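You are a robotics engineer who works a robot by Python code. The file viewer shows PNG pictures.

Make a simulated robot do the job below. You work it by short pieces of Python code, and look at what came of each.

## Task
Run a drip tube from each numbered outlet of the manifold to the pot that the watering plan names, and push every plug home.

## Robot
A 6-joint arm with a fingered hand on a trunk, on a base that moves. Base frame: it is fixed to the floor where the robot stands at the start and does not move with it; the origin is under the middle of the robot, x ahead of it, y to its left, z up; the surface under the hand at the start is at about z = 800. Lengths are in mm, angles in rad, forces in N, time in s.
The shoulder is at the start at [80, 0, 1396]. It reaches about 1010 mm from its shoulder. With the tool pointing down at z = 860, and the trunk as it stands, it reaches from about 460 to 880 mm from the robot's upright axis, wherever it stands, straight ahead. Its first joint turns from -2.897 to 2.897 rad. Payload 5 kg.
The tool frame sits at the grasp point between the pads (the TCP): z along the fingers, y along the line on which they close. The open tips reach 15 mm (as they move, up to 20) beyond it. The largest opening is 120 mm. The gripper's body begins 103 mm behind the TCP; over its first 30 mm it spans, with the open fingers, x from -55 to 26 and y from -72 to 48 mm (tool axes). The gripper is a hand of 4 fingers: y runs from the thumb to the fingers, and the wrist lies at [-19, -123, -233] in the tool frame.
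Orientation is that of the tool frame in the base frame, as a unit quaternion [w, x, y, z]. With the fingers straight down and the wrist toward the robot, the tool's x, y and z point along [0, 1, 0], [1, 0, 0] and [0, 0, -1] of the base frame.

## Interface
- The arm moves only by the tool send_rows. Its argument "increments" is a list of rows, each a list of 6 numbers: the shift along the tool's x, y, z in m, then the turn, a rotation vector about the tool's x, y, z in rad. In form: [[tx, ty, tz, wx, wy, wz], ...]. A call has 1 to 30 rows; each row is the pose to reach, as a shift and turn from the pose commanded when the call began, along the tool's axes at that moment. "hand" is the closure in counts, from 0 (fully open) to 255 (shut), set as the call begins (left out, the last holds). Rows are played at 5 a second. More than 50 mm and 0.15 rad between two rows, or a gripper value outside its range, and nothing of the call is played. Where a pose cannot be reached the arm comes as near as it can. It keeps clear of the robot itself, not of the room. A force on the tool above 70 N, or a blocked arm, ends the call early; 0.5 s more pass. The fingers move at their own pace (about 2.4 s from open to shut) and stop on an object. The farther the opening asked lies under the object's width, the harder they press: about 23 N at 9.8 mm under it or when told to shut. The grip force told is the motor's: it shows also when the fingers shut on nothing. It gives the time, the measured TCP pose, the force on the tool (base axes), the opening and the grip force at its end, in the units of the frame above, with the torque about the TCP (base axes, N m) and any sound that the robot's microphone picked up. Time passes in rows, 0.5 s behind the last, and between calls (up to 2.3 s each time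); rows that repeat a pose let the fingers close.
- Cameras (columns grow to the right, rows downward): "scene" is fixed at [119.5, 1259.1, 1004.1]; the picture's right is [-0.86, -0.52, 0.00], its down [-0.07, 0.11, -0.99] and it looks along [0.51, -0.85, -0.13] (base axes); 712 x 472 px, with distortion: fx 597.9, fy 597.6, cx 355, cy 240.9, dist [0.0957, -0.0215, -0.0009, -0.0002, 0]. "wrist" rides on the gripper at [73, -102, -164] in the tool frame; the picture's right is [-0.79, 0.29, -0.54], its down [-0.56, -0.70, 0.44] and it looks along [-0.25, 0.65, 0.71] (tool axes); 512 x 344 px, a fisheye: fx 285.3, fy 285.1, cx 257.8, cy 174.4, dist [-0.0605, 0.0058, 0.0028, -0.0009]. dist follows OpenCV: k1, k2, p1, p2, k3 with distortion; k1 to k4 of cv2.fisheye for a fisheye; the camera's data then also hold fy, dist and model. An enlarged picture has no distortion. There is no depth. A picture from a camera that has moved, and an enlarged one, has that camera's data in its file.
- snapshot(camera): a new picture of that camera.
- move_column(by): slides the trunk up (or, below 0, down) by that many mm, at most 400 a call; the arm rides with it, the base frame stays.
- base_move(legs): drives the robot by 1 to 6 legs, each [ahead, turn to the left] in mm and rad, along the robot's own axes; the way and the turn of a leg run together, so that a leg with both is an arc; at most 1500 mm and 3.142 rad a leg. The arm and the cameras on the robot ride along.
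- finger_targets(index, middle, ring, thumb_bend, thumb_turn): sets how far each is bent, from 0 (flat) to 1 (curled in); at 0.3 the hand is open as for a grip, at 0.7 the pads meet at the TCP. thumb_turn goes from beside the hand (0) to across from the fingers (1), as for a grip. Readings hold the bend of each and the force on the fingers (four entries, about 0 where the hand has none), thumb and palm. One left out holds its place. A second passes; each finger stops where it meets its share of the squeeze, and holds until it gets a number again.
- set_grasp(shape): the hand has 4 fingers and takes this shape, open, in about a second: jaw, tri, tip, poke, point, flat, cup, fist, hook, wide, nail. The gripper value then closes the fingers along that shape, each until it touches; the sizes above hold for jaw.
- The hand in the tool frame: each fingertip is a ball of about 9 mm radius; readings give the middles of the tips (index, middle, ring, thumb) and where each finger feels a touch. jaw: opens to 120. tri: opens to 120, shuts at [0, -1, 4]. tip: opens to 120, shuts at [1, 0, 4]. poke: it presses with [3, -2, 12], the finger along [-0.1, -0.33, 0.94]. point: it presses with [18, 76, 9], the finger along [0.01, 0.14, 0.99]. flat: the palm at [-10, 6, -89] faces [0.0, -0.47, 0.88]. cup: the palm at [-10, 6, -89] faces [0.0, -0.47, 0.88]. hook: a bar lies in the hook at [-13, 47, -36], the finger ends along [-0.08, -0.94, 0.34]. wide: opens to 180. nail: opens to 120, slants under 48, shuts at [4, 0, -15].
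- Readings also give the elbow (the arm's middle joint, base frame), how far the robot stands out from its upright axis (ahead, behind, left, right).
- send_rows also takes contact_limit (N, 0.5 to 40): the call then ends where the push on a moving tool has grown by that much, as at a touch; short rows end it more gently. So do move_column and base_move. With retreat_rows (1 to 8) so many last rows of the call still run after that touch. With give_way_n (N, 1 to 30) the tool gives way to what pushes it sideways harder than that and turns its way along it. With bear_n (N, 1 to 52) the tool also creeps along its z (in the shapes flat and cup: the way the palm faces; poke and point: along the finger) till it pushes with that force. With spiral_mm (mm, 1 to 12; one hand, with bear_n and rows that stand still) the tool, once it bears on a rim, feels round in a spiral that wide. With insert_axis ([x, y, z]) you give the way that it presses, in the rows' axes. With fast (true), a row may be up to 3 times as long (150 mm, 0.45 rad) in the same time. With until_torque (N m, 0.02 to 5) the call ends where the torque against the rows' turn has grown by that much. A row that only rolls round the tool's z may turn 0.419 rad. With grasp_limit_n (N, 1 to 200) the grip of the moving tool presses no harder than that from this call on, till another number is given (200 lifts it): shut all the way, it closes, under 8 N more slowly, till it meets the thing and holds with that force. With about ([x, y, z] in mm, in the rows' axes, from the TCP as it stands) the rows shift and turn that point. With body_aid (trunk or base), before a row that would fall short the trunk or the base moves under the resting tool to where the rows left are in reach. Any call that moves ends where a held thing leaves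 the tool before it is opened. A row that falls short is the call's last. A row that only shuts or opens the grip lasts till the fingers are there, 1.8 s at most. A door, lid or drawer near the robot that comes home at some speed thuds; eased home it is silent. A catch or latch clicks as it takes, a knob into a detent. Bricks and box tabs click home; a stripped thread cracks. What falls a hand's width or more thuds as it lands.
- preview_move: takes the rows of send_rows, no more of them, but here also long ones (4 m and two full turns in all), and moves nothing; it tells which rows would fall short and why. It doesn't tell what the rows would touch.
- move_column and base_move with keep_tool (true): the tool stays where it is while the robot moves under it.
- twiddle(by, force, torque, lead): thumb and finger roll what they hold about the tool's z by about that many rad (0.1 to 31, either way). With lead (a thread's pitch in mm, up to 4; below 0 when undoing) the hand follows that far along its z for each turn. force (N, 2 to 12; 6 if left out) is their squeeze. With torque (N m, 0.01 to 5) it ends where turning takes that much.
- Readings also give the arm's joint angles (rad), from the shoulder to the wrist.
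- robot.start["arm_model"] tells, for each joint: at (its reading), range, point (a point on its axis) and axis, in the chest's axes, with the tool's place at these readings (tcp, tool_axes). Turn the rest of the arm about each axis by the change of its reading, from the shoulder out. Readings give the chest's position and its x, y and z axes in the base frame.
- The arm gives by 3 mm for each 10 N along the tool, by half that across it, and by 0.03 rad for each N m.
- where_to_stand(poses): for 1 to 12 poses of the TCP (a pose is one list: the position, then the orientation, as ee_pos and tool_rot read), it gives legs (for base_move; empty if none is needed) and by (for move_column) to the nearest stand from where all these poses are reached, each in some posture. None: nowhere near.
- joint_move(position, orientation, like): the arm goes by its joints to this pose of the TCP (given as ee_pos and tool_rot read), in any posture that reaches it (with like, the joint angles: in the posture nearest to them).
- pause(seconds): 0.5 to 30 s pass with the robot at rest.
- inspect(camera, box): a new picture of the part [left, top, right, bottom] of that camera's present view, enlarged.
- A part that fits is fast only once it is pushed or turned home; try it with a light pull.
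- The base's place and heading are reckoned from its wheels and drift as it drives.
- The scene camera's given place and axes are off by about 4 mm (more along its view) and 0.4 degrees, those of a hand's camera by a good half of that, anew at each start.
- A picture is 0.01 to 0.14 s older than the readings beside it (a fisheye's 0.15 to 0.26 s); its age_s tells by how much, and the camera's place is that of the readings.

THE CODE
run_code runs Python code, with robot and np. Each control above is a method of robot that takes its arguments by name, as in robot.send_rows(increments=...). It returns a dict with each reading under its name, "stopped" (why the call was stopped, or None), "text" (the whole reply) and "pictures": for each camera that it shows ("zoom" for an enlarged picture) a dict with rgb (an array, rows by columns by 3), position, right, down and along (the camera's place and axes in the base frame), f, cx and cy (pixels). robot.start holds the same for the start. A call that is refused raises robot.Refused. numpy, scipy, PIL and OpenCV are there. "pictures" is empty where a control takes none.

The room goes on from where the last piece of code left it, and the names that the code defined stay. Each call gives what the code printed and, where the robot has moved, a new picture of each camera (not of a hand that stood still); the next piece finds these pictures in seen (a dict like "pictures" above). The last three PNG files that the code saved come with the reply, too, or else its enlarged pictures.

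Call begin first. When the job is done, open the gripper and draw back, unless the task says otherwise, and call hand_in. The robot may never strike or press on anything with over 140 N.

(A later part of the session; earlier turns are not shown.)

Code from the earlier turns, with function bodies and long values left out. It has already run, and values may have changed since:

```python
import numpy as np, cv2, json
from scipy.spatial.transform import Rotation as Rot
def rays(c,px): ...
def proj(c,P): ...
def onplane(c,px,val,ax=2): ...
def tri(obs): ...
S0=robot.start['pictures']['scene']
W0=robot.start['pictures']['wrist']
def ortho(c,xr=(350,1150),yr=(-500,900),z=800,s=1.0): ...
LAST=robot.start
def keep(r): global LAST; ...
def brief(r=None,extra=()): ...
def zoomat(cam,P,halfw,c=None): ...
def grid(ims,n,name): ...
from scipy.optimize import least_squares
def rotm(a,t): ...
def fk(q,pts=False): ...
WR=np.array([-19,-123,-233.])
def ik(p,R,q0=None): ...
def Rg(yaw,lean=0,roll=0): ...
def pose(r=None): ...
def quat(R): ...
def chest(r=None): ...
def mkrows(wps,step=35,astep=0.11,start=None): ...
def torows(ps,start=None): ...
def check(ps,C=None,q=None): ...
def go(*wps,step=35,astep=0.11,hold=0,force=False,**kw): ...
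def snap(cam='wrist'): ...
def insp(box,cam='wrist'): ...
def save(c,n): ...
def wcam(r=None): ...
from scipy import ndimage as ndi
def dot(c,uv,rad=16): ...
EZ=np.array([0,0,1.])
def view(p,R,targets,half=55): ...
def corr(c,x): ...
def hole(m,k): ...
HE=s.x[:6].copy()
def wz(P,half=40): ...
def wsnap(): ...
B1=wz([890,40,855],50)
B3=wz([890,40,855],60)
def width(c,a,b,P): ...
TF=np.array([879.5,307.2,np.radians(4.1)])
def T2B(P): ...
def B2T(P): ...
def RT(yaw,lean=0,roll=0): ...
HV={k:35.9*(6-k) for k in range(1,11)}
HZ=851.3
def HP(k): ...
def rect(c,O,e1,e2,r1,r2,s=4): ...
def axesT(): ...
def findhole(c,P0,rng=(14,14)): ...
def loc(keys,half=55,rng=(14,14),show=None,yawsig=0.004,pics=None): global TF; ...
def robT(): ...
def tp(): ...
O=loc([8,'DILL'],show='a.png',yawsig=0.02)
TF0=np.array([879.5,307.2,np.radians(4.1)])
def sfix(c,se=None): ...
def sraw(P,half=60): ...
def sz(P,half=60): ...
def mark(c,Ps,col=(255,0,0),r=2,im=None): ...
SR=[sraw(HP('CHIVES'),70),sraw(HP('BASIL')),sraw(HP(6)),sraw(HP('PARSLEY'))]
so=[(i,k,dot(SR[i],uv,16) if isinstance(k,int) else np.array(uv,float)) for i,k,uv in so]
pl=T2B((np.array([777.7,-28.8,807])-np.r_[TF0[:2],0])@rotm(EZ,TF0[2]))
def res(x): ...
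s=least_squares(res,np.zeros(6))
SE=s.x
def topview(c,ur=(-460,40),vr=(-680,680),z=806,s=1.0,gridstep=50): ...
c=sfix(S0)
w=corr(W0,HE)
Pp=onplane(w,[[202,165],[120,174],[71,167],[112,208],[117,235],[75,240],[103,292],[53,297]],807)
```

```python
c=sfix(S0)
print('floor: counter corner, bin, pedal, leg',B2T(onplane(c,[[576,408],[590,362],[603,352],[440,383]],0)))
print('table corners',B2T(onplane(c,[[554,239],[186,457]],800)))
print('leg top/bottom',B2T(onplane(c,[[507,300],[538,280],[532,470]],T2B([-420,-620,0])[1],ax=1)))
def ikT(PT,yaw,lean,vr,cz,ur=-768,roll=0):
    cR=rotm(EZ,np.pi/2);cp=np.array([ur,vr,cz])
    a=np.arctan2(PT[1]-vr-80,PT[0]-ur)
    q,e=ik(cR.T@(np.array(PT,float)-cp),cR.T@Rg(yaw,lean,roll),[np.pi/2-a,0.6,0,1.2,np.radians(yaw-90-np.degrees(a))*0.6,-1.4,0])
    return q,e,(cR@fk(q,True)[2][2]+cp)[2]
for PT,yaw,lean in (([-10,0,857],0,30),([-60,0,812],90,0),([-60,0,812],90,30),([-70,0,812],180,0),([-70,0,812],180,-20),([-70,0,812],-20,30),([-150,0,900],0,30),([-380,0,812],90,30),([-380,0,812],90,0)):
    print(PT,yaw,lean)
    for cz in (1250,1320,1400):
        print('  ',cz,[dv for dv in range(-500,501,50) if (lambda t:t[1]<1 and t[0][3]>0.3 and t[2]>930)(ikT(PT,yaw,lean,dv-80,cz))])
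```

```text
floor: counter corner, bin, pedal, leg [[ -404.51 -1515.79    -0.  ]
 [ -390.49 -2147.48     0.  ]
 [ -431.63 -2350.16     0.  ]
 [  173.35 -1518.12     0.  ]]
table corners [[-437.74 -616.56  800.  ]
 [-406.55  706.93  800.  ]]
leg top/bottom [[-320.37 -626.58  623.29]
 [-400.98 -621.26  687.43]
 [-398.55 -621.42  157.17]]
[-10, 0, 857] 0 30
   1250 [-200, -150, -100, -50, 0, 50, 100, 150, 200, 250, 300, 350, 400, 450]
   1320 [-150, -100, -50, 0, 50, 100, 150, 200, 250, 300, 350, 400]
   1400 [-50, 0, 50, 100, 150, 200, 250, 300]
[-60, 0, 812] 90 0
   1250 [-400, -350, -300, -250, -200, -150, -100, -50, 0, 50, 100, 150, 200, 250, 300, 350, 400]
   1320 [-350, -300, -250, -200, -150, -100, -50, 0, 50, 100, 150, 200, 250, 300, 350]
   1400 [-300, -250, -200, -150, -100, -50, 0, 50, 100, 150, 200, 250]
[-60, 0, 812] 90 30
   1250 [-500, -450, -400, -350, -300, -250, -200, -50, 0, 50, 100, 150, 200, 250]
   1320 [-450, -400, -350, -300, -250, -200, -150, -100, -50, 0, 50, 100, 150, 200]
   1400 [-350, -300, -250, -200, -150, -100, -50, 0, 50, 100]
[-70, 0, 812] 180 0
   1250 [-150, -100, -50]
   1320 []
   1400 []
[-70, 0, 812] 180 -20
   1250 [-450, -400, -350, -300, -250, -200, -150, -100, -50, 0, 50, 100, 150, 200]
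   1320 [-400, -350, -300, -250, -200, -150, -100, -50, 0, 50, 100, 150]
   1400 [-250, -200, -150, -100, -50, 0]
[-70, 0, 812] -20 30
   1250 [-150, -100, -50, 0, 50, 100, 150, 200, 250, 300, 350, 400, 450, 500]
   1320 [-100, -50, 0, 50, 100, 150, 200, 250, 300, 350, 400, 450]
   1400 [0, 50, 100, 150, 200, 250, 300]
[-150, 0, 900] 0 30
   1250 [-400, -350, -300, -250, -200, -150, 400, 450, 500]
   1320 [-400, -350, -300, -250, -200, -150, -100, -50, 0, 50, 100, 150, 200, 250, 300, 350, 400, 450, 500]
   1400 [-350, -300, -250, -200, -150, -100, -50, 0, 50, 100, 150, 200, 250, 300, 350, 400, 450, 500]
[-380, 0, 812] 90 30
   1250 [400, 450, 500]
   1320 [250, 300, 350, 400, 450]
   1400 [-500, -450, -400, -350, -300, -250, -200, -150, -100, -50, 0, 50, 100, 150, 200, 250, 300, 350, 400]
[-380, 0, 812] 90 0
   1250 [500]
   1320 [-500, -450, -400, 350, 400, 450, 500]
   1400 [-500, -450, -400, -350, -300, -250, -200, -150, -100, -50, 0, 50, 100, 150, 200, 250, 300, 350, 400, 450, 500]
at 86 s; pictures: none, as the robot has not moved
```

```python
L1,L2=408.9,342.1
def margin(PT,R,vr,cz,ur=-768):
    W=np.array(PT,float)+R@WR;du=W[0]-ur;dv=W[1]-(vr+80);h=W[2]-cz
    r=np.hypot(du,dv);D=np.hypot(r,h);Dc=np.clip(D,100,750.9)
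    a=np.arctan2(r,-h)-np.arccos((L1**2+Dc**2-L2**2)/(2*L1*Dc));b=np.pi-np.arccos((L1**2+L2**2-Dc**2)/(2*L1*L2))
    f=a+b+0.113;ax=R@np.array([0,0.6018,0.7987])
    j6=np.arccos(np.clip(np.sin(f)*(du*ax[0]+dv*ax[1])/r-np.cos(f)*ax[2],-1,1))
    ez=cz-L1*np.cos(a)
    return np.minimum.reduce([(742-D)/25,(2.007-j6)/0.1,(2.565-b-0.208)/0.15,(ez-930)/25,(j6-0.25)/0.1])
def stand(poses,want=1.0):
    vr0=robT()[1];cz0=LAST['chest position'][2];ur=robT()[0]
    V,C=np.meshgrid(np.r_[vr0,np.arange(-700,561,20.)],np.r_[cz0,np.arange(1220,1561,20.)])
    m=np.min([margin(P,R,V,C,ur) for P,R in poses],0)
    sc=np.minimum(m,want)-np.abs(V-vr0)/4000-np.abs(C-cz0)/3000-0.05*(V!=vr0)-0.02*(C!=cz0)
    i=np.unravel_index(sc.argmax(),sc.shape)
    return V[i],C[i],m[i]
def drive(vr,ur=-768,**kw):
    u,v,h=robT();h=np.radians(h);d=vr-v
    if abs(d)<3: return LAST
    a=np.clip(np.arctan(-(ur-u)/d),-0.05,0.05) if abs(ur-u)>4 and abs(d)>100 else (h if abs(h)<0.02 else 0)
    legs=([[0,float(a-h)]] if abs(a-h)>0.008 else [])+[[float(d),0]]
    r=keep(robot.base_move(legs=legs,**kw))
    if r['stopped']: print('DRIVE STOPPED',r['stopped'])
    return r
def column(cz,**kw):
    d=cz-LAST['chest position'][2]
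    if abs(d)>8:
        r=keep(robot.move_column(by=float(np.clip(d,-400,min(400,LAST['trunk travel left (down, up)'][1]))),**kw))
        if r['stopped']: print('COLUMN STOPPED',r['stopped'])
def orange(c):
    hsv=cv2.cvtColor(cv2.GaussianBlur(c['rgb'],(0,0),0.8),cv2.COLOR_RGB2HSV).astype(int)
    return (hsv[...,0]>=5)&(hsv[...,0]<=20)&(hsv[...,1]>135)&(hsv[...,2]>70)
ANG=np.linspace(0,2*np.pi,36,endpoint=False);DIRS=np.c_[np.cos(ANG),np.sin(ANG)]
def circ(C,d,r,n=24):
    a=np.cross(d,EZ);a/=np.linalg.norm(a);b=np.cross(d,a);t=np.linspace(0,2*np.pi,n,endpoint=False)
    return C+r*(np.cos(t)[:,None]*a+np.sin(t)[:,None]*b)
def body(C,d): return np.r_[circ(C+13*d,d,7),circ(C-13*d,d,7)]
def dirv(yaw,pitch=0): return np.array([np.cos(yaw)*np.cos(pitch),np.sin(yaw)*np.cos(pitch),np.sin(pitch)])
def drawplug(c,C,d,im=None):
    im=c['rgb'].copy() if im is None else im
    cv2.polylines(im,[cv2.convexHull(proj(c,body(C,d)).astype(np.int32))],True,(0,255,0),1)
    cv2.polylines(im,[cv2.convexHull(proj(c,np.r_[circ(C+13*d,d,3),circ(C+26*d,d,3),circ(C+28*d,d,2.2),[C+29*d]]).astype(np.int32))],True,(0,255,255),1)
    return im
def fitplug(c,PT,yaw,z=807.):
    m=orange(c);lab,n=ndi.label(ndi.binary_opening(m,iterations=2));uv=proj(c,T2B([PT[0],PT[1],z]))[0]
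    sc=c['f']/np.linalg.norm(T2B([PT[0],PT[1],z])-c['position'])
    cand=[i for i in range(1,n+1) if (lab==i).sum()>100*sc*sc]
    i=min(cand,key=lambda i:np.linalg.norm(np.array(ndi.center_of_mass(lab==i))[::-1]-uv))
    pts=np.argwhere(lab==i)[:,::-1];sup=(pts@DIRS.T).max(0)+0.3;C0=onplane(c,pts.mean(0),z)[0]
    def rs(x): return ((proj(c,body(np.r_[x[:2],z],dirv(x[2])))@DIRS.T).max(0)-sup)/sc
    best=min((least_squares(rs,np.r_[C0[:2],np.radians(yaw+o)+TF[2]],loss='soft_l1',f_scale=0.3,x_scale=[1,1,0.1]) for o in(0,-45,45)),key=lambda s:s.cost)
    x=best.x;y=(np.degrees(x[2]-TF[2])-yaw+90)%180-90+yaw
    C=np.r_[x[:2],z];e=np.sqrt((rs(x)**2).mean())
    print('plug',B2T(C),'yaw %.1f'%y,'rms %.2f'%e)
    return B2T(C),y,e,drawplug(c,C,dirv(np.radians(y)+TF[2]))
print(stand([([-60,-435,812],Rg(90,0)),([-70,-520,812],Rg(180,-20)),([-15,-435,812],Rg(0,35))]))
go((T2B([-130,-200,940]),RT(80,10)))
drive(-500);column(1300,keep_tool=True);print(robT(),tp())
go((T2B([-90,-480,900]),RT(70,10)),hold=3)
O=loc(['FENNEL','PARSLEY'],yawsig=0.01);print(robT())
z=wz(T2B([-29,-435,807]),45);P,y,e,im=fitplug(z,[-29,-435],-90)
grid([im,topview(z,(-80,40),(-500,-372),z=812,s=4,gridstep=20)],2,'a.png')
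```

```text
(np.float64(-500.0), np.float64(1280.0), np.float64(1.0203960896037279))
[-773.71 -501.13   -0.85] [-137.34 -552.89  940.6 ]
loc ['FENNEL', 'PARSLEY'] shift [-3.38 -0.76] yaw 3.94 maxres 0.12
[-770.78 -498.5    -1.  ]
plug [ -31.52 -432.9   807.  ] yaw -89.3 rms 0.18
at 94 s; pictures: scene, wrist, a.png
```

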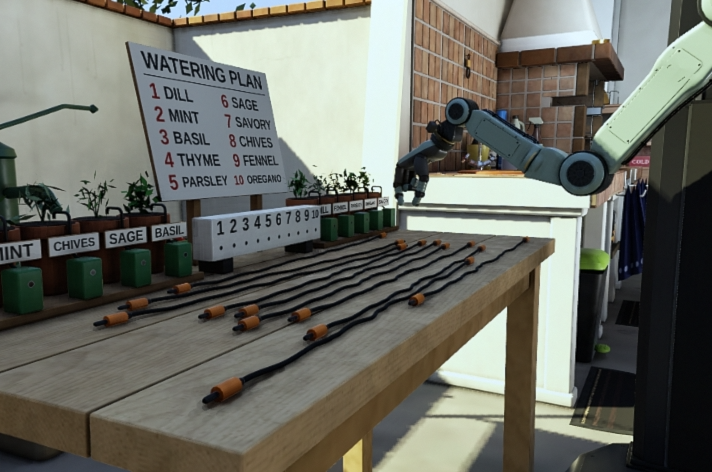

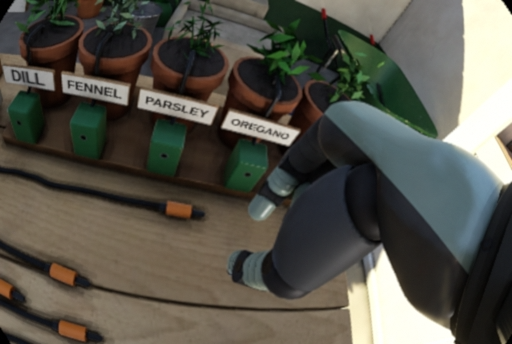

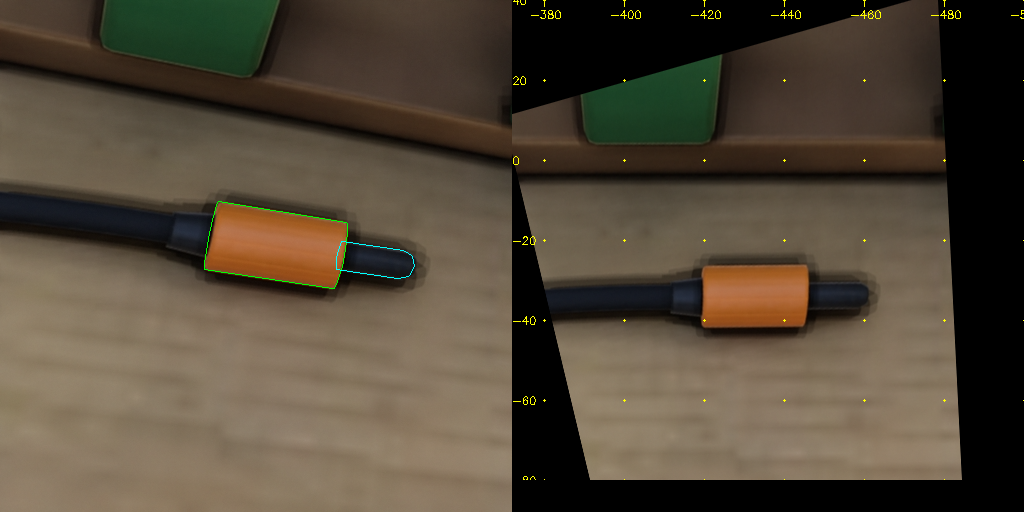

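```python
def S2T(P): return (np.array(P)-np.r_[TF0[:2],0])@rotm(EZ,TF0[2])
for n,o in dict(bl=[(B1,(106,266)),(B3,(247,345))],br=[(B1,(198,326)),(B3,(323,283))],tl=[(B1,(161,112)),(B3,(152,290))],tr=[(B1,(257,192)),(B3,(236,213))],board=[(B1,(10,200)),(B3,(166,420))],hole=[(B1,(189,204)),(B3,(234,277))]).items():
    P,e=tri(o);print(n,S2T(P),np.round(e,1))
go((T2B([-75,-400,880]),RT(10,35)),hold=3)
z2=wz(T2B([-15,-420,825]),50)
P2,y2,e,im=fitplug(z2,[-29,-435],-90)
im=mark(z2,[HP('PARSLEY'),T2B([0,-391,812]),T2B([0,-421,812]),T2B([0,-391,868]),T2B([0,-421,868])],im=im)
s1=sz(T2B([-15,-420,825]))
grid([im,mark(s1,[HP('PARSLEY'),T2B([0,-391,812]),T2B([0,-421,812]),T2B([0,-391,868]),T2B([0,-421,868])],im=drawplug(s1,T2B(P2),dirv(np.radians(y2)+TF[2])))],2,'a.png')
```

```text
bl [   4.85 -215.73  812.75] [0.8 0.8]
br [  -3.76 -246.46  821.16] [1.2 1.2]
tl [  -2.62 -217.72  870.61] [0.2 0.2]
tr [  18.87 -243.94  855.51] [1. 1.]
board [  -0.24 -187.76  816.72] [0.9 0.9]
hole [  -3.29 -231.96  853.63] [0.5 0.5]
plug [ -31.6  -433.68  807.  ] yaw -89.6 rms 0.29
at 96 s; pictures: scene, wrist, a.png
```

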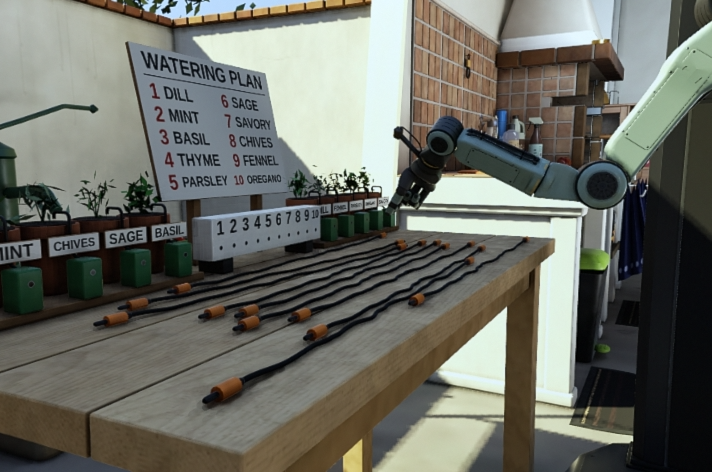

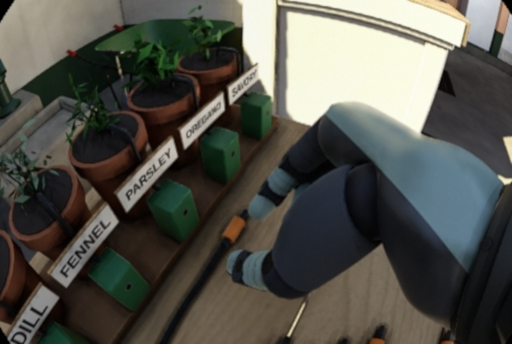

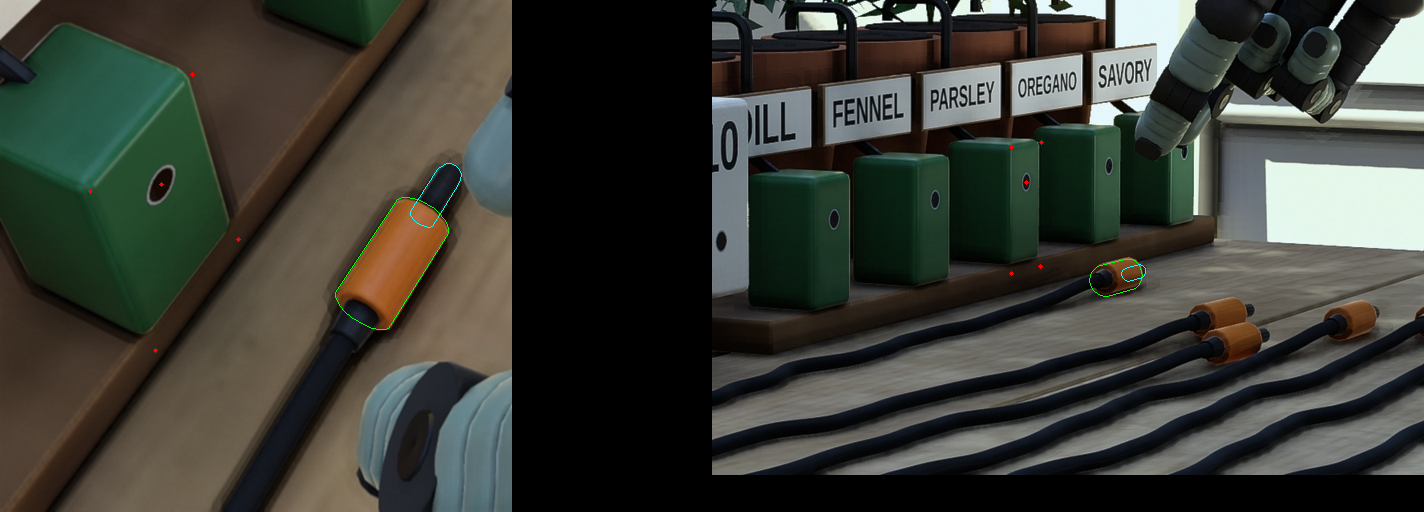

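```python
GP=np.array([0.7,-0.5,4.4])
def G(PT,yaw,lean=0,roll=0):
    R=RT(yaw,lean,roll);return (T2B(PT)-R@GP,R)
def gpos(r=None):
    p,R=pose(r);return B2T(p+R@GP)
def fine(w,tol=0.6,n=3,**kw):
    for i in range(n):
        p,R=pose()
        if np.linalg.norm(p-w[0])<tol and np.linalg.norm(Rot.from_matrix(R.T@w[1]).as_rotvec())<0.012: break
        go(w,hold=1,**kw)
def tips(r=None):
    r=r or LAST;p,R=pose(r);f=np.array(r['fingertips']);return B2T(p+f[[0,3]]@R.T)
go(G([-75,-500,830],0,28),hand=250,hold=3);print(gpos(),LAST['fingertips'],LAST['opening'])
r=go(G([-75,-500,803],0,28),step=2,contact_limit=2);brief();print(tips())
go(G([-75,-500,835],0,28));print(gpos())
```

```text
[ -75.66 -497.82  830.14] [[2.9, 10.0, 5.4], [-11.9, -5.0, -55.8], [-33.0, -8.4, -66.5], [-0.4, -12.4, 3.6]] 5.5
STOPPED stopped in row 12: the force on the tool changed by as much as was asked; the commanded pose now lies on the row's line, as far along as the tool got
t 101.2 pos [834.4, -206.9, 816.2] q [-0.008, 0.97, 0.032, 0.241] F [0.1, 0.0, -0.2] T [0.01, 0.0, -0.01] open 4.2 grip 0.1 stop stopped in row 12: the force on the tool changed by as much as was asked; the commanded pose now lies on the row's line, as far along as the tool got
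[[ -73.45 -513.02  813.05]
 [ -76.19 -490.61  814.51]]
[ -73.92 -500.25  833.94]
at 102 s; pictures: scene, wrist
```

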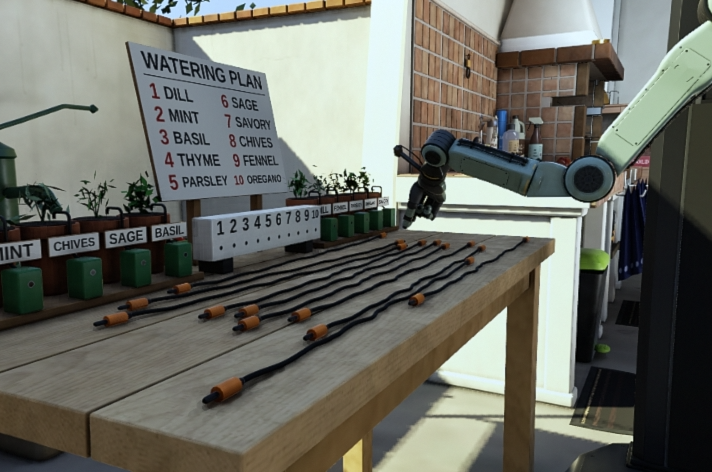

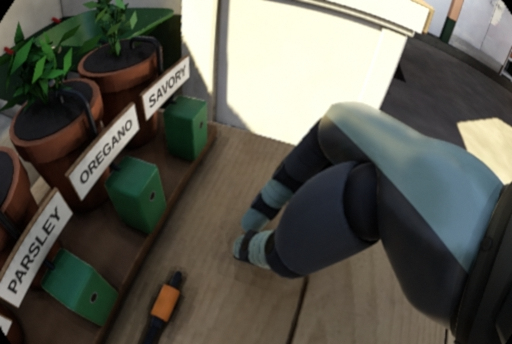

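```python
go(G([-75,-500,817],0,28),hold=2)
for i in range(8):
    p,R=pose();r=go((p-[0,0,1.2],R),hold=3)
    print(tips()[:,2],r.get('mean force'),r['finger forces'])
    if r['mean force'][2]>2.5: break
s1=sz(T2B([-75,-500,820]));save(mark(s1,T2B(tips())),'a.png')
go(G([-75,-500,835],0,28))
```

```text
[815.39 816.26] [-0.03, 0.16, 0.08] [0.1, 0.0, 0.0, 0.0, 0.0, 0.0]
[814.89 815.76] [0.24, 0.02, -0.02] [0.1, 0.0, 0.1, 0.1, 0.0, 0.0]
[813.09 813.96] [0.16, 0.33, -0.07] [0.0, 0.0, 0.0, 0.0, 0.1, 0.1]
[811.79 812.03] [-0.31, -0.08, 1.86] [0.0, 0.0, 0.1, 0.0, 2.3, 0.0]
[811.57 812.49] [-0.3, -0.57, 3.97] [0.0, 0.0, 0.1, 0.0, 4.2, 0.0]
at 108 s; pictures: scene, wrist, a.png
```

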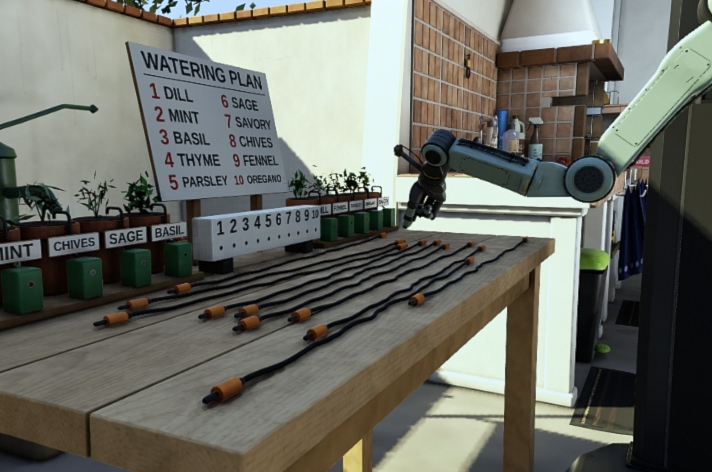

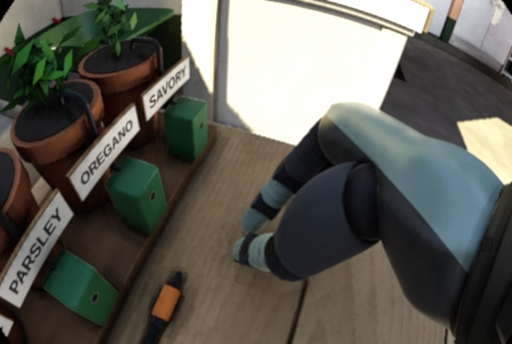

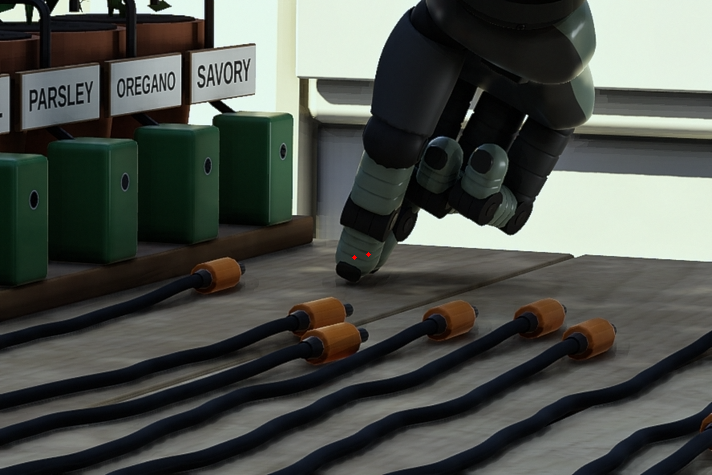

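```python
go(G([-40,-424,840],0,28),G([-14,-424,834],0,28),hold=2);fine(G([-14,-424,834],0,28));print(tips())
r=go(G([-14,-424,814],0,28),step=3,contact_limit=4);brief();print(tips())
if not r['stopped']:
    p,R=pose();eu,ev=axesT()
    r=go((p-eu*42,R),step=6,contact_limit=6);brief();print(tips())
    p,R=pose();go((p+eu*6+[0,0,8],R),(p+eu*6+[0,0,50],R))
go(G([-70,-470,880],70,0),hand=195,hold=3)
z=wz(T2B([-65,-435,807]),55);P,y,e,im=fitplug(z,[-65,-435],-90);save(im,'a.png');print(LAST['opening'])
```

```text
[[ -11.34 -435.18  833.72]
 [ -15.56 -413.08  834.15]]
t 112.9 pos [891.1, -125.6, 819.0] q [-0.007, 0.969, 0.036, 0.243] F [-0.6, 0.4, 0.3] T [0.0, 0.0, 0.02] open 4.3 grip 0.0 stop None
[[ -11.21 -435.78  815.92]
 [ -15.57 -413.7   816.16]]
t 115.0 pos [850.3, -129.0, 819.7] q [-0.007, 0.969, 0.036, 0.243] F [-0.1, 0.1, -0.2] T [0.02, 0.02, 0.0] open 4.3 grip 0.1 stop None
[[ -52.14 -436.37  816.62]
 [ -56.5  -414.29  816.86]]
plug [ -70.4  -433.99  807.  ] yaw -100.5 rms 0.13
29.0
at 119 s; pictures: scene, wrist, a.png
```

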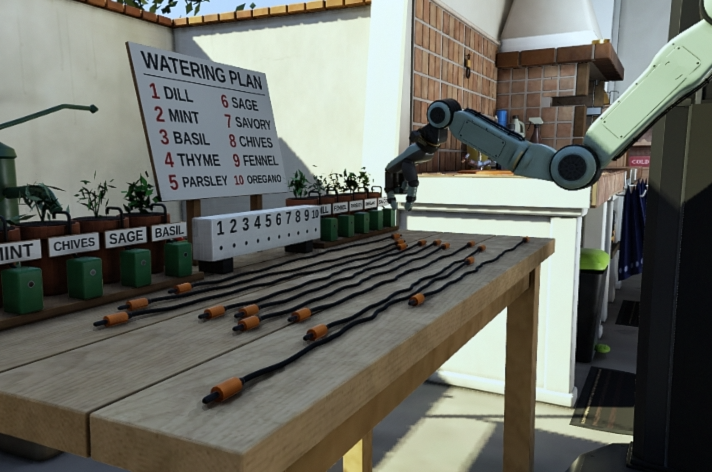

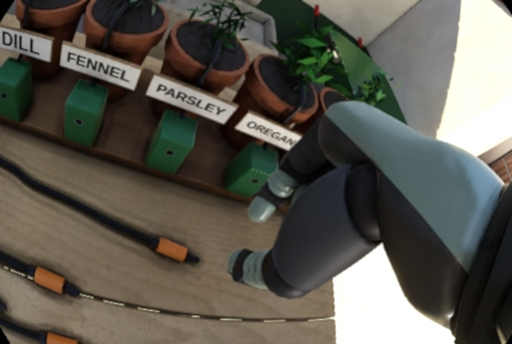

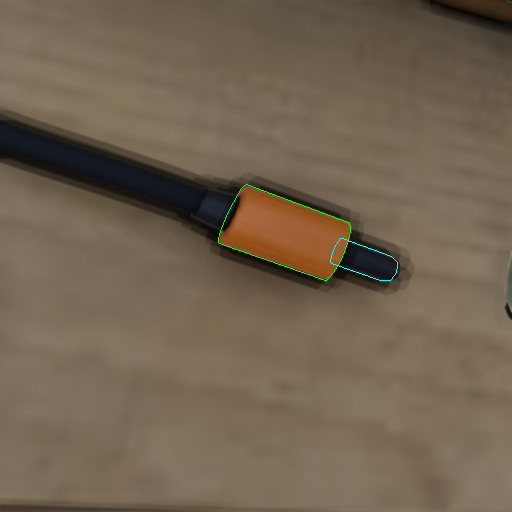

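```python
def hold(n=3,**kw): return keep(robot.send_rows(increments=[[0.]*6]*n,**kw))
def down(ztarget=810.5,fmax=1.0):
    # lower the open fingertips till they just touch the table
    p,R=pose();dz=gpos()[2]-(ztarget+3)
    r=go((p-[0,0,dz],R),step=6,hold=2,contact_limit=5)
    if r['stopped']: print('early stop at',gpos());return False
    for i in range(5):
        if r['mean force'][2]>fmax or gpos()[2]<ztarget+0.4: break
        p,R=pose();r=go((p-[0,0,min(1.5,max(0.8,gpos()[2]-ztarget))],R),hold=3)
    print('down',gpos(),r['mean force']);return True
def pick(PT,yaw,lean,lim=200,roll=0,zt=810.5):
    w=G([PT[0],PT[1],832],yaw,lean,roll);go(G([PT[0],PT[1],850],yaw,lean,roll),w,hold=2);fine(w,0.8)
    if not down(zt): return False
    r=hold(6,hand=255,grasp_limit_n=lim);print('grip',r['opening'],r['grip_force'],r['finger forces'],r['mean force'],r['fingertips'][0],r['fingertips'][3]);return True
pick(P,y+180,-20,lim=12)
a=wz(T2B(gpos()),35);s1=sz(T2B(gpos()))
p,R=pose();go((p+[0,0,30],R),step=8,hold=3);brief(extra=['mean force','finger forces'])
b=wz(T2B(gpos()),35);s2=sz(T2B(gpos()))
grid([a,b],2,'a.png');grid([s1,s2],2,'b.png')
```

```text
down [ -71.39 -434.03  812.53] [0.53, -0.05, 1.14]
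grip 4.9 5.4 [6.7, 0.0, 0.0, 0.1, 5.5, 0.0] [0.69, -0.18, 2.56] [3.7, 10.9, 4.4] [0.0, -14.6, 4.2]
t 127.8 pos [839.8, -137.2, 845.2] q [0.116, 0.734, 0.656, -0.129] F [0.6, 0.3, 0.1] T [0.01, 0.0, -0.02] open 6.0 grip 4.8 stop None mean force:[0.14, -0.07, 0.12] finger forces:[4.6, 0.0, 0.0, 0.0, 4.7, 0.0]
at 128 s; pictures: scene, wrist, a.png, b.png
```

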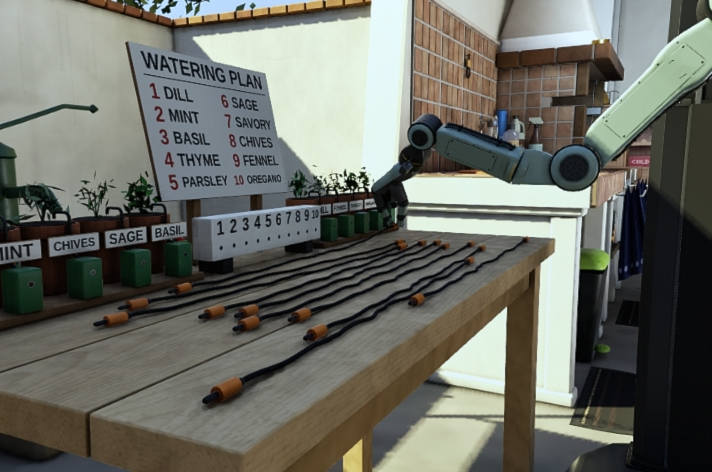

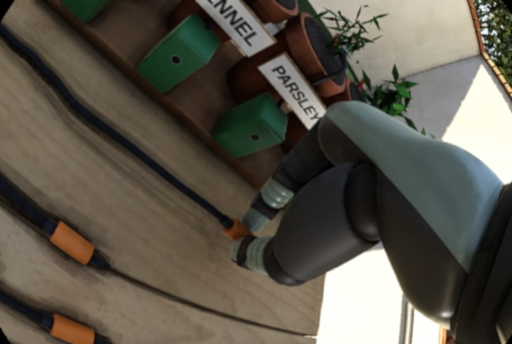

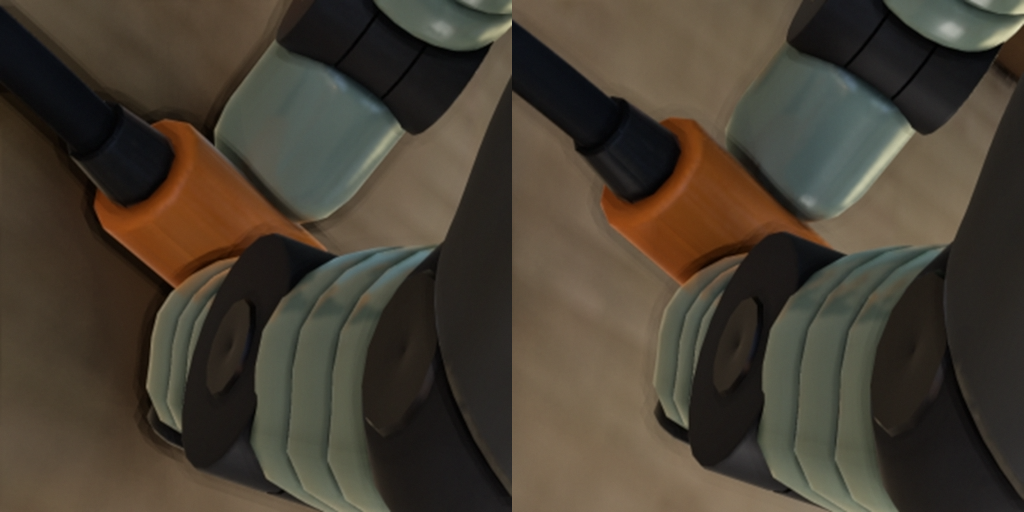

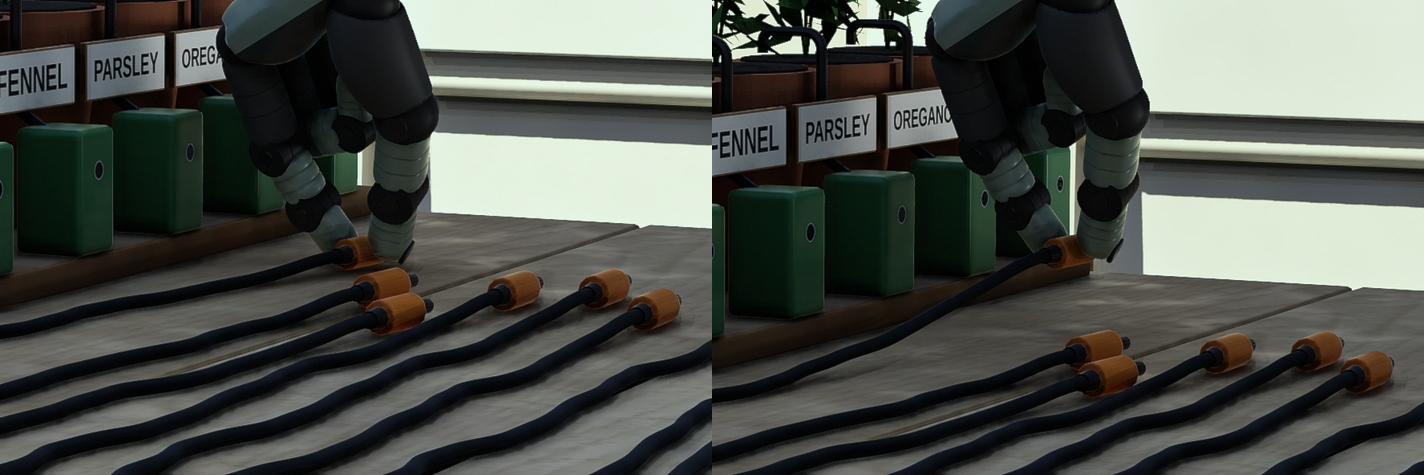

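```python
def mv(*specs,**kw):
    return go(*[G(*s) for s in specs],**kw)
mv(([-120,-480,850],95,-20),([-150,-530,850],135,-20),([-110,-550,845],175,-20),([-70,-550,830],185,-20),step=20,astep=0.09,hold=3);brief(extra=['mean force']);print(gpos())
s1=sz(T2B([-150,-450,820]),110);w1=wsnap()
down(812)
r=hold(6,hand=195);p,R=pose();go((p+[0,0,50],R),step=15,hold=2)
s2=sz(T2B([-150,-450,820]),110)
grid([s1,s2],2,'a.png')
```

```text
STOPPED stopped in row 9: the held thing left the tool; the commanded pose is now the measured one
t 130.0 pos [778.8, -210.5, 854.7] q [0.147, 0.52, 0.836, -0.093] F [-0.2, -0.1, 0.0] T [0.0, 0.04, -0.03] open 0.0 grip 1.1 stop stopped in row 9: the held thing left the tool; the commanded pose is now the measured one mean force:None
[-134.46 -502.76  850.33]
STOPPED stopped in row 7: the force on the tool changed by as much as was asked; the commanded pose now lies on the row's line, as far along as the tool got
early stop at [-134.12 -502.19  822.03]
at 136 s; pictures: scene, wrist, a.png
```

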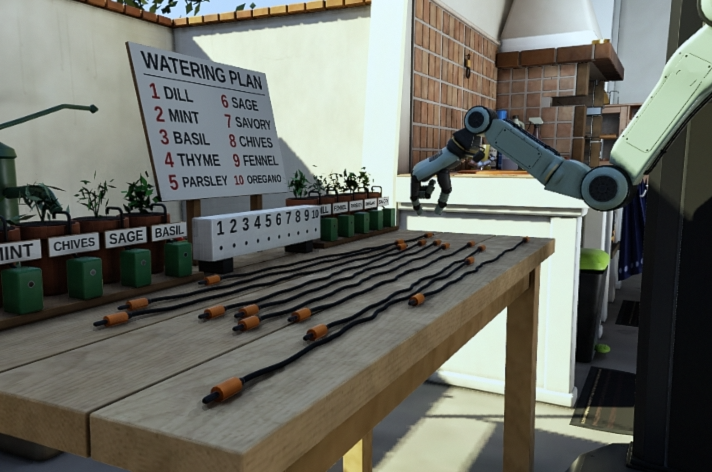

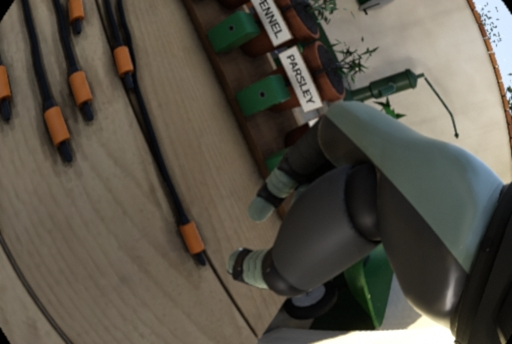

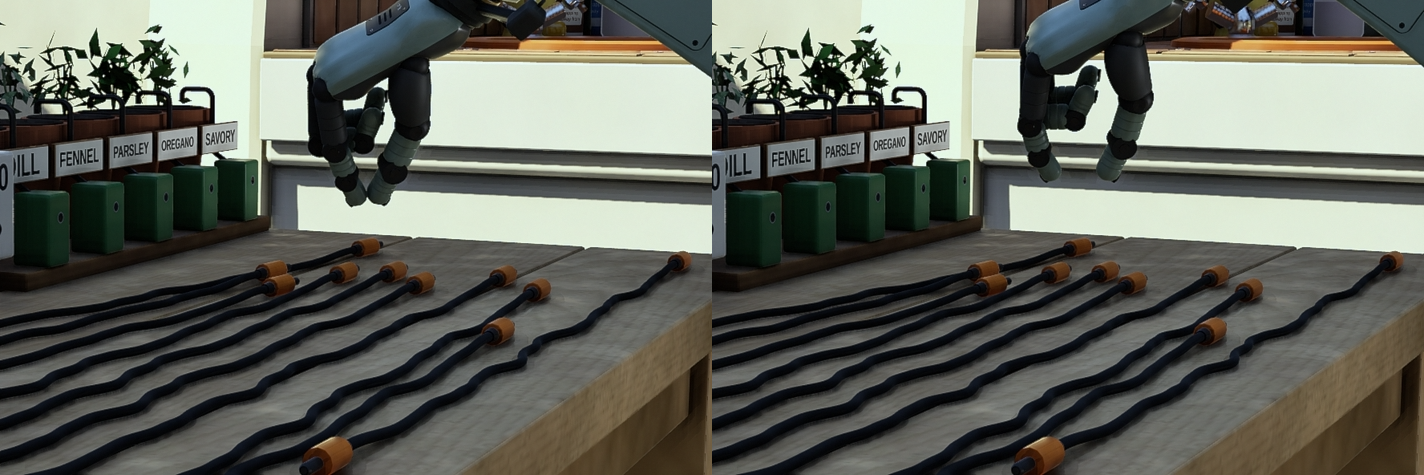

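```python
class Stop(Exception): pass
def mv(*specs,ok=False,**kw):
    r=go(*[G(*s) for s in specs],**kw)
    if r['stopped'] and not ok: raise Stop(r['stopped'])
    return r
mv(([-135,-510,885],85,0))
keep(robot.set_grasp(shape='nail'))
for h in (170,195,205,215,230,255):
    r=hold(4,hand=h);print(h,r['opening'],r['fingertips'][0],r['fingertips'][3],r['grip_force'])
r=hold(4,hand=205)
z=wz(T2B([-135,-480,807]),55);P,y,e,im=fitplug(z,[-135,-480],-90)
s1=sz(pose()[0]+[0,0,20]);s2=wz(pose()[0]+[0,0,15],45)
grid([im,s2],2,'a.png');save(s1,'b.png')
print(stand([([-135,-480,812],Rg(90,0)),([-100,-520,812],Rg(180,0))]),robT(),LAST['chest position'])
```

```text
170 41.0 [2.7, 29.5, -15.1] [1.9, -29.5, -17.1] 0.1
195 28.5 [4.0, 24.6, -15.1] [2.7, -24.0, -17.3] 0.0
205 22.8 [3.4, 21.6, -13.5] [2.9, -21.7, -15.9] 0.1
215 19.0 [3.9, 19.1, -14.4] [2.6, -19.1, -16.5] 0.2
230 11.7 [4.5, 15.4, -15.2] [2.9, -16.1, -16.7] 0.1
255 0.0 [7.8, 6.1, -15.0] [2.7, -7.7, -16.6] 11.9
plug [-137.7  -497.76  807.  ] yaw -97.1 rms 0.10
(np.float64(-700.0), np.float64(1299.6), np.float64(0.2549189520209575)) [-770.78 -498.5    -1.  ] [141.7, -249.6, 1299.6]
at 150 s; pictures: scene, wrist, a.png, b.png
```

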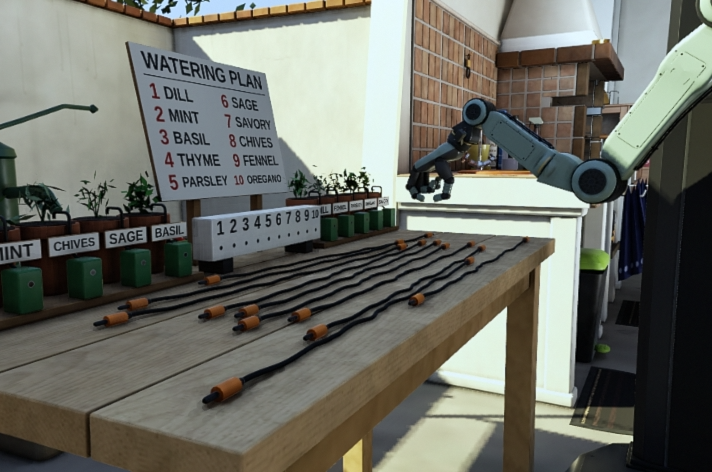

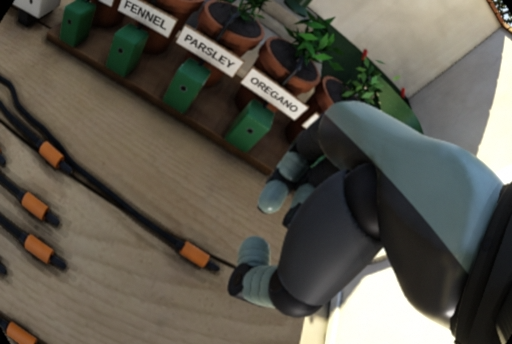

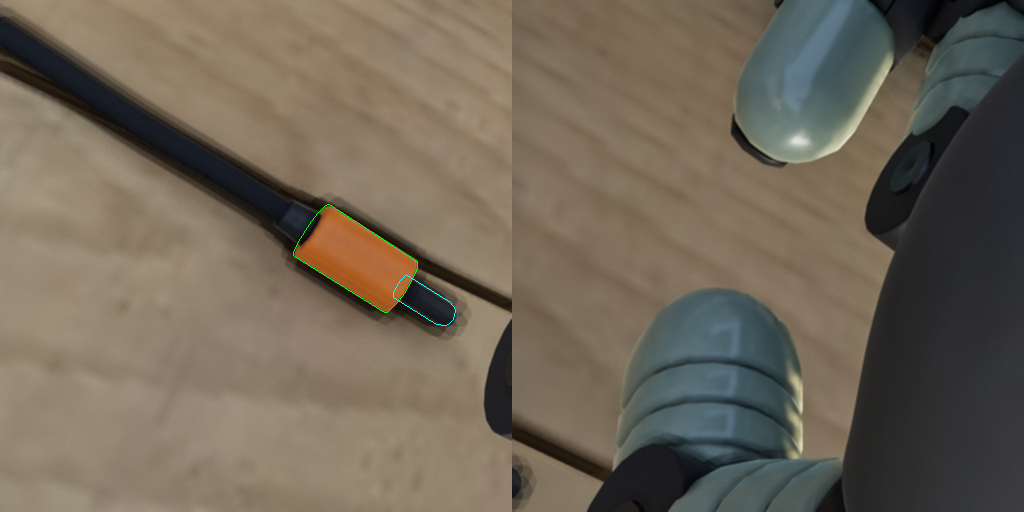

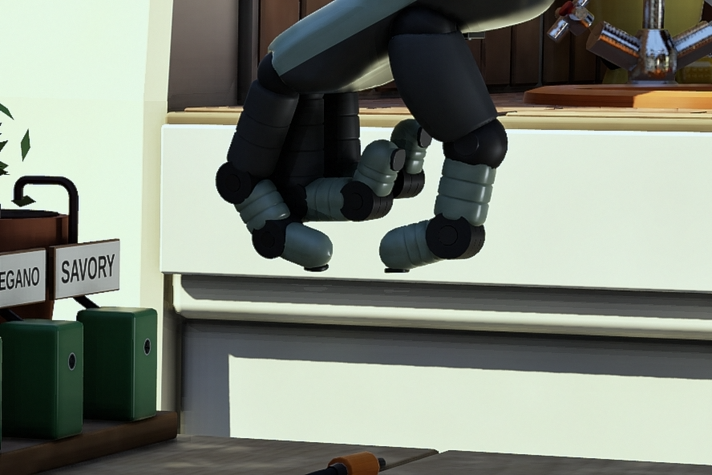

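```python
GP=np.array([3.4,0,-15.5])
def npick(PT,yaw,lean=0,roll=0,lim=5):
    w=G([PT[0],PT[1],828],yaw,lean,roll);mv(([PT[0],PT[1],850],yaw,lean,roll),([PT[0],PT[1],828],yaw,lean,roll),hold=2);fine(w,0.8)
    p,R=pose();r=go((p-[0,0,gpos()[2]-815],R),step=5,contact_limit=4)
    if r['stopped']: raise Stop('early touch %s'%gpos())
    r=hold(8,bear_n=3);print('bear',tips(),r['mean force'],r['finger forces'])
    r=hold(10,bear_n=3,hand=255,grasp_limit_n=lim);print('grip',r['opening'],r['grip_force'],r['finger forces'],r['mean force'],r['fingertips'][0],r['fingertips'][3],r['stopped'])
npick(P,y+180)
p,R=pose();go((p+[0,0,25],R),step=8,hold=3);brief(extra=['mean force','finger forces'])
a=wz(T2B(gpos()),35);s1=sz(T2B(gpos()))
for lim in (10,16,200):
    r=hold(6,hand=255,grasp_limit_n=lim);print(lim,r['opening'],r['grip_force'],r['finger forces'],r['fingertips'][0],r['fingertips'][3],r['stopped'])
b=wz(T2B(gpos()),35);s2=sz(T2B(gpos()))
grid([a,b],2,'a.png');grid([s1,s2],2,'b.png')
```

```text
bear [[-115.02 -500.    809.99]
 [-158.99 -497.04  811.51]] [0.12, -0.14, 1.59] [4.1, 0.0, 0.1, 0.1, 0.0, 0.1]
grip 9.6 5.2 [6.6, 0.0, 0.0, 0.0, 4.1, 0.2] [-0.02, -0.15, 3.1] [4.7, 11.4, -15.5] [2.8, -15.8, -16.2] None
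t 160.7 pos [776.9, -208.7, 817.2] q [-0.001, 0.724, 0.689, 0.0] F [-1.4, 0.7, 0.4] T [0.0, 0.01, 0.01] open 8.9 grip 4.9 stop None mean force:[0.06, 0.61, -0.08] finger forces:[3.4, 0.0, 0.0, 0.0, 3.3, 0.0]
10 7.6 10.0 [8.3, 0.0, 0.1, 0.0, 8.3, 0.0] [4.7, 10.1, -14.5] [3.7, -15.8, -17.3] None
16 6.5 16.0 [14.1, 0.1, 0.0, 0.0, 14.2, 0.1] [4.7, 10.1, -14.5] [3.5, -14.3, -17.2] None
200 5.2 22.9 [21.3, 0.1, 0.1, 0.1, 20.9, 0.1] [4.7, 10.1, -14.5] [3.0, -14.1, -18.0] None
at 165 s; pictures: scene, wrist, a.png, b.png
```

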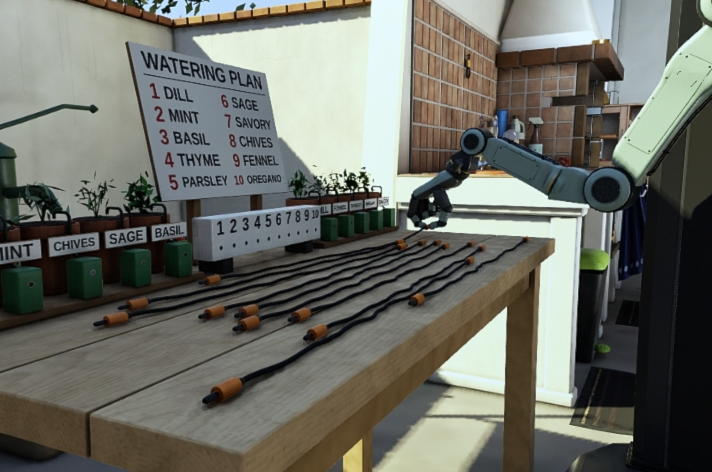

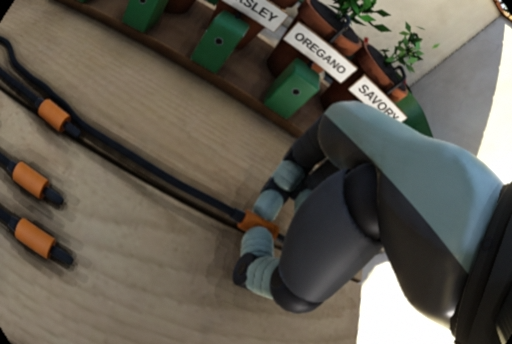

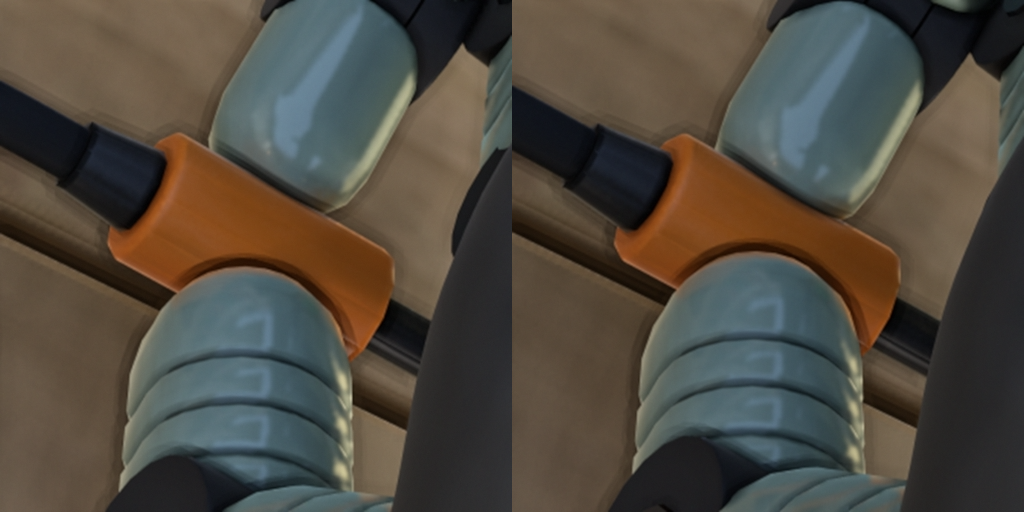

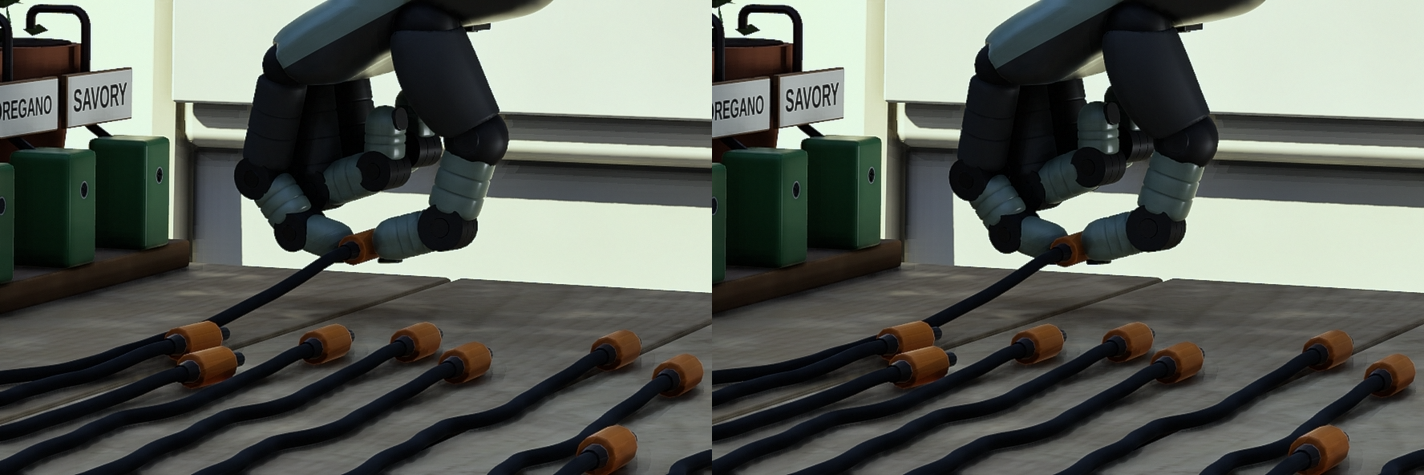

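```python
mv(([-150,-520,850],95,-5),([-170,-550,850],135,-15),([-130,-560,845],175,-18),([-90,-560,835],190,-18),step=20,astep=0.09,hold=3);brief(extra=['mean force']);print(gpos())
s1=sz(T2B([-150,-450,820]),110);a=wz(T2B(gpos()),35)
r=mv(([-90,-560,812],190,-18),step=4,contact_limit=2,ok=True);print(gpos())
r=hold(5,hand=200);p,R=pose();go((p+[0,0,60],R),step=15,hold=2)
s2=sz(T2B([-150,-450,820]),110)
grid([s1,s2],2,'a.png');save(a,'b.png')
```

```text
Traceback (most recent call last):
  File "code29", line 2, in <module>
    mv(([-150,-520,850],95,-5),([-170,-550,850],135,-15),([-130,-560,845],175,-18),([-90,-560,835],190,-18),step=20,astep=0.09,hold=3);brief(extra=['mean force']);print(gpos())
    ~~^^^^^^^^^^^^^^^^^^^^^^^^^^^^^^^^^^^^^^^^^^^^^^^^^^^^^^^^^^^^^^^^^^^^^^^^^^^^^^^^^^^^^^^^^^^^^^^^^^^^^^^^^^^^^^^^^^^^^^^^^^^^^^^^
  File "code27", line 4, in mv
    r=go(*[G(*s) for s in specs],**kw)
  File "code5", line 34, in go
    if w>1.5 or zm<930: raise Exception(f'path not ok: err {w:.1f} elbow z {zm:.0f} q {q}')
                        ^^^^^^^^^^^^^^^^^^^^^^^^^^^^^^^^^^^^^^^^^^^^^^^^^^^^^^^^^^^^^^^^^^^
Exception: path not ok: err 2.1 elbow z 940 q [ 1.94  1.14  0.    0.21  0.7  -1.5  -2.35]
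at 165 s; pictures: none, as the robot has not moved
```

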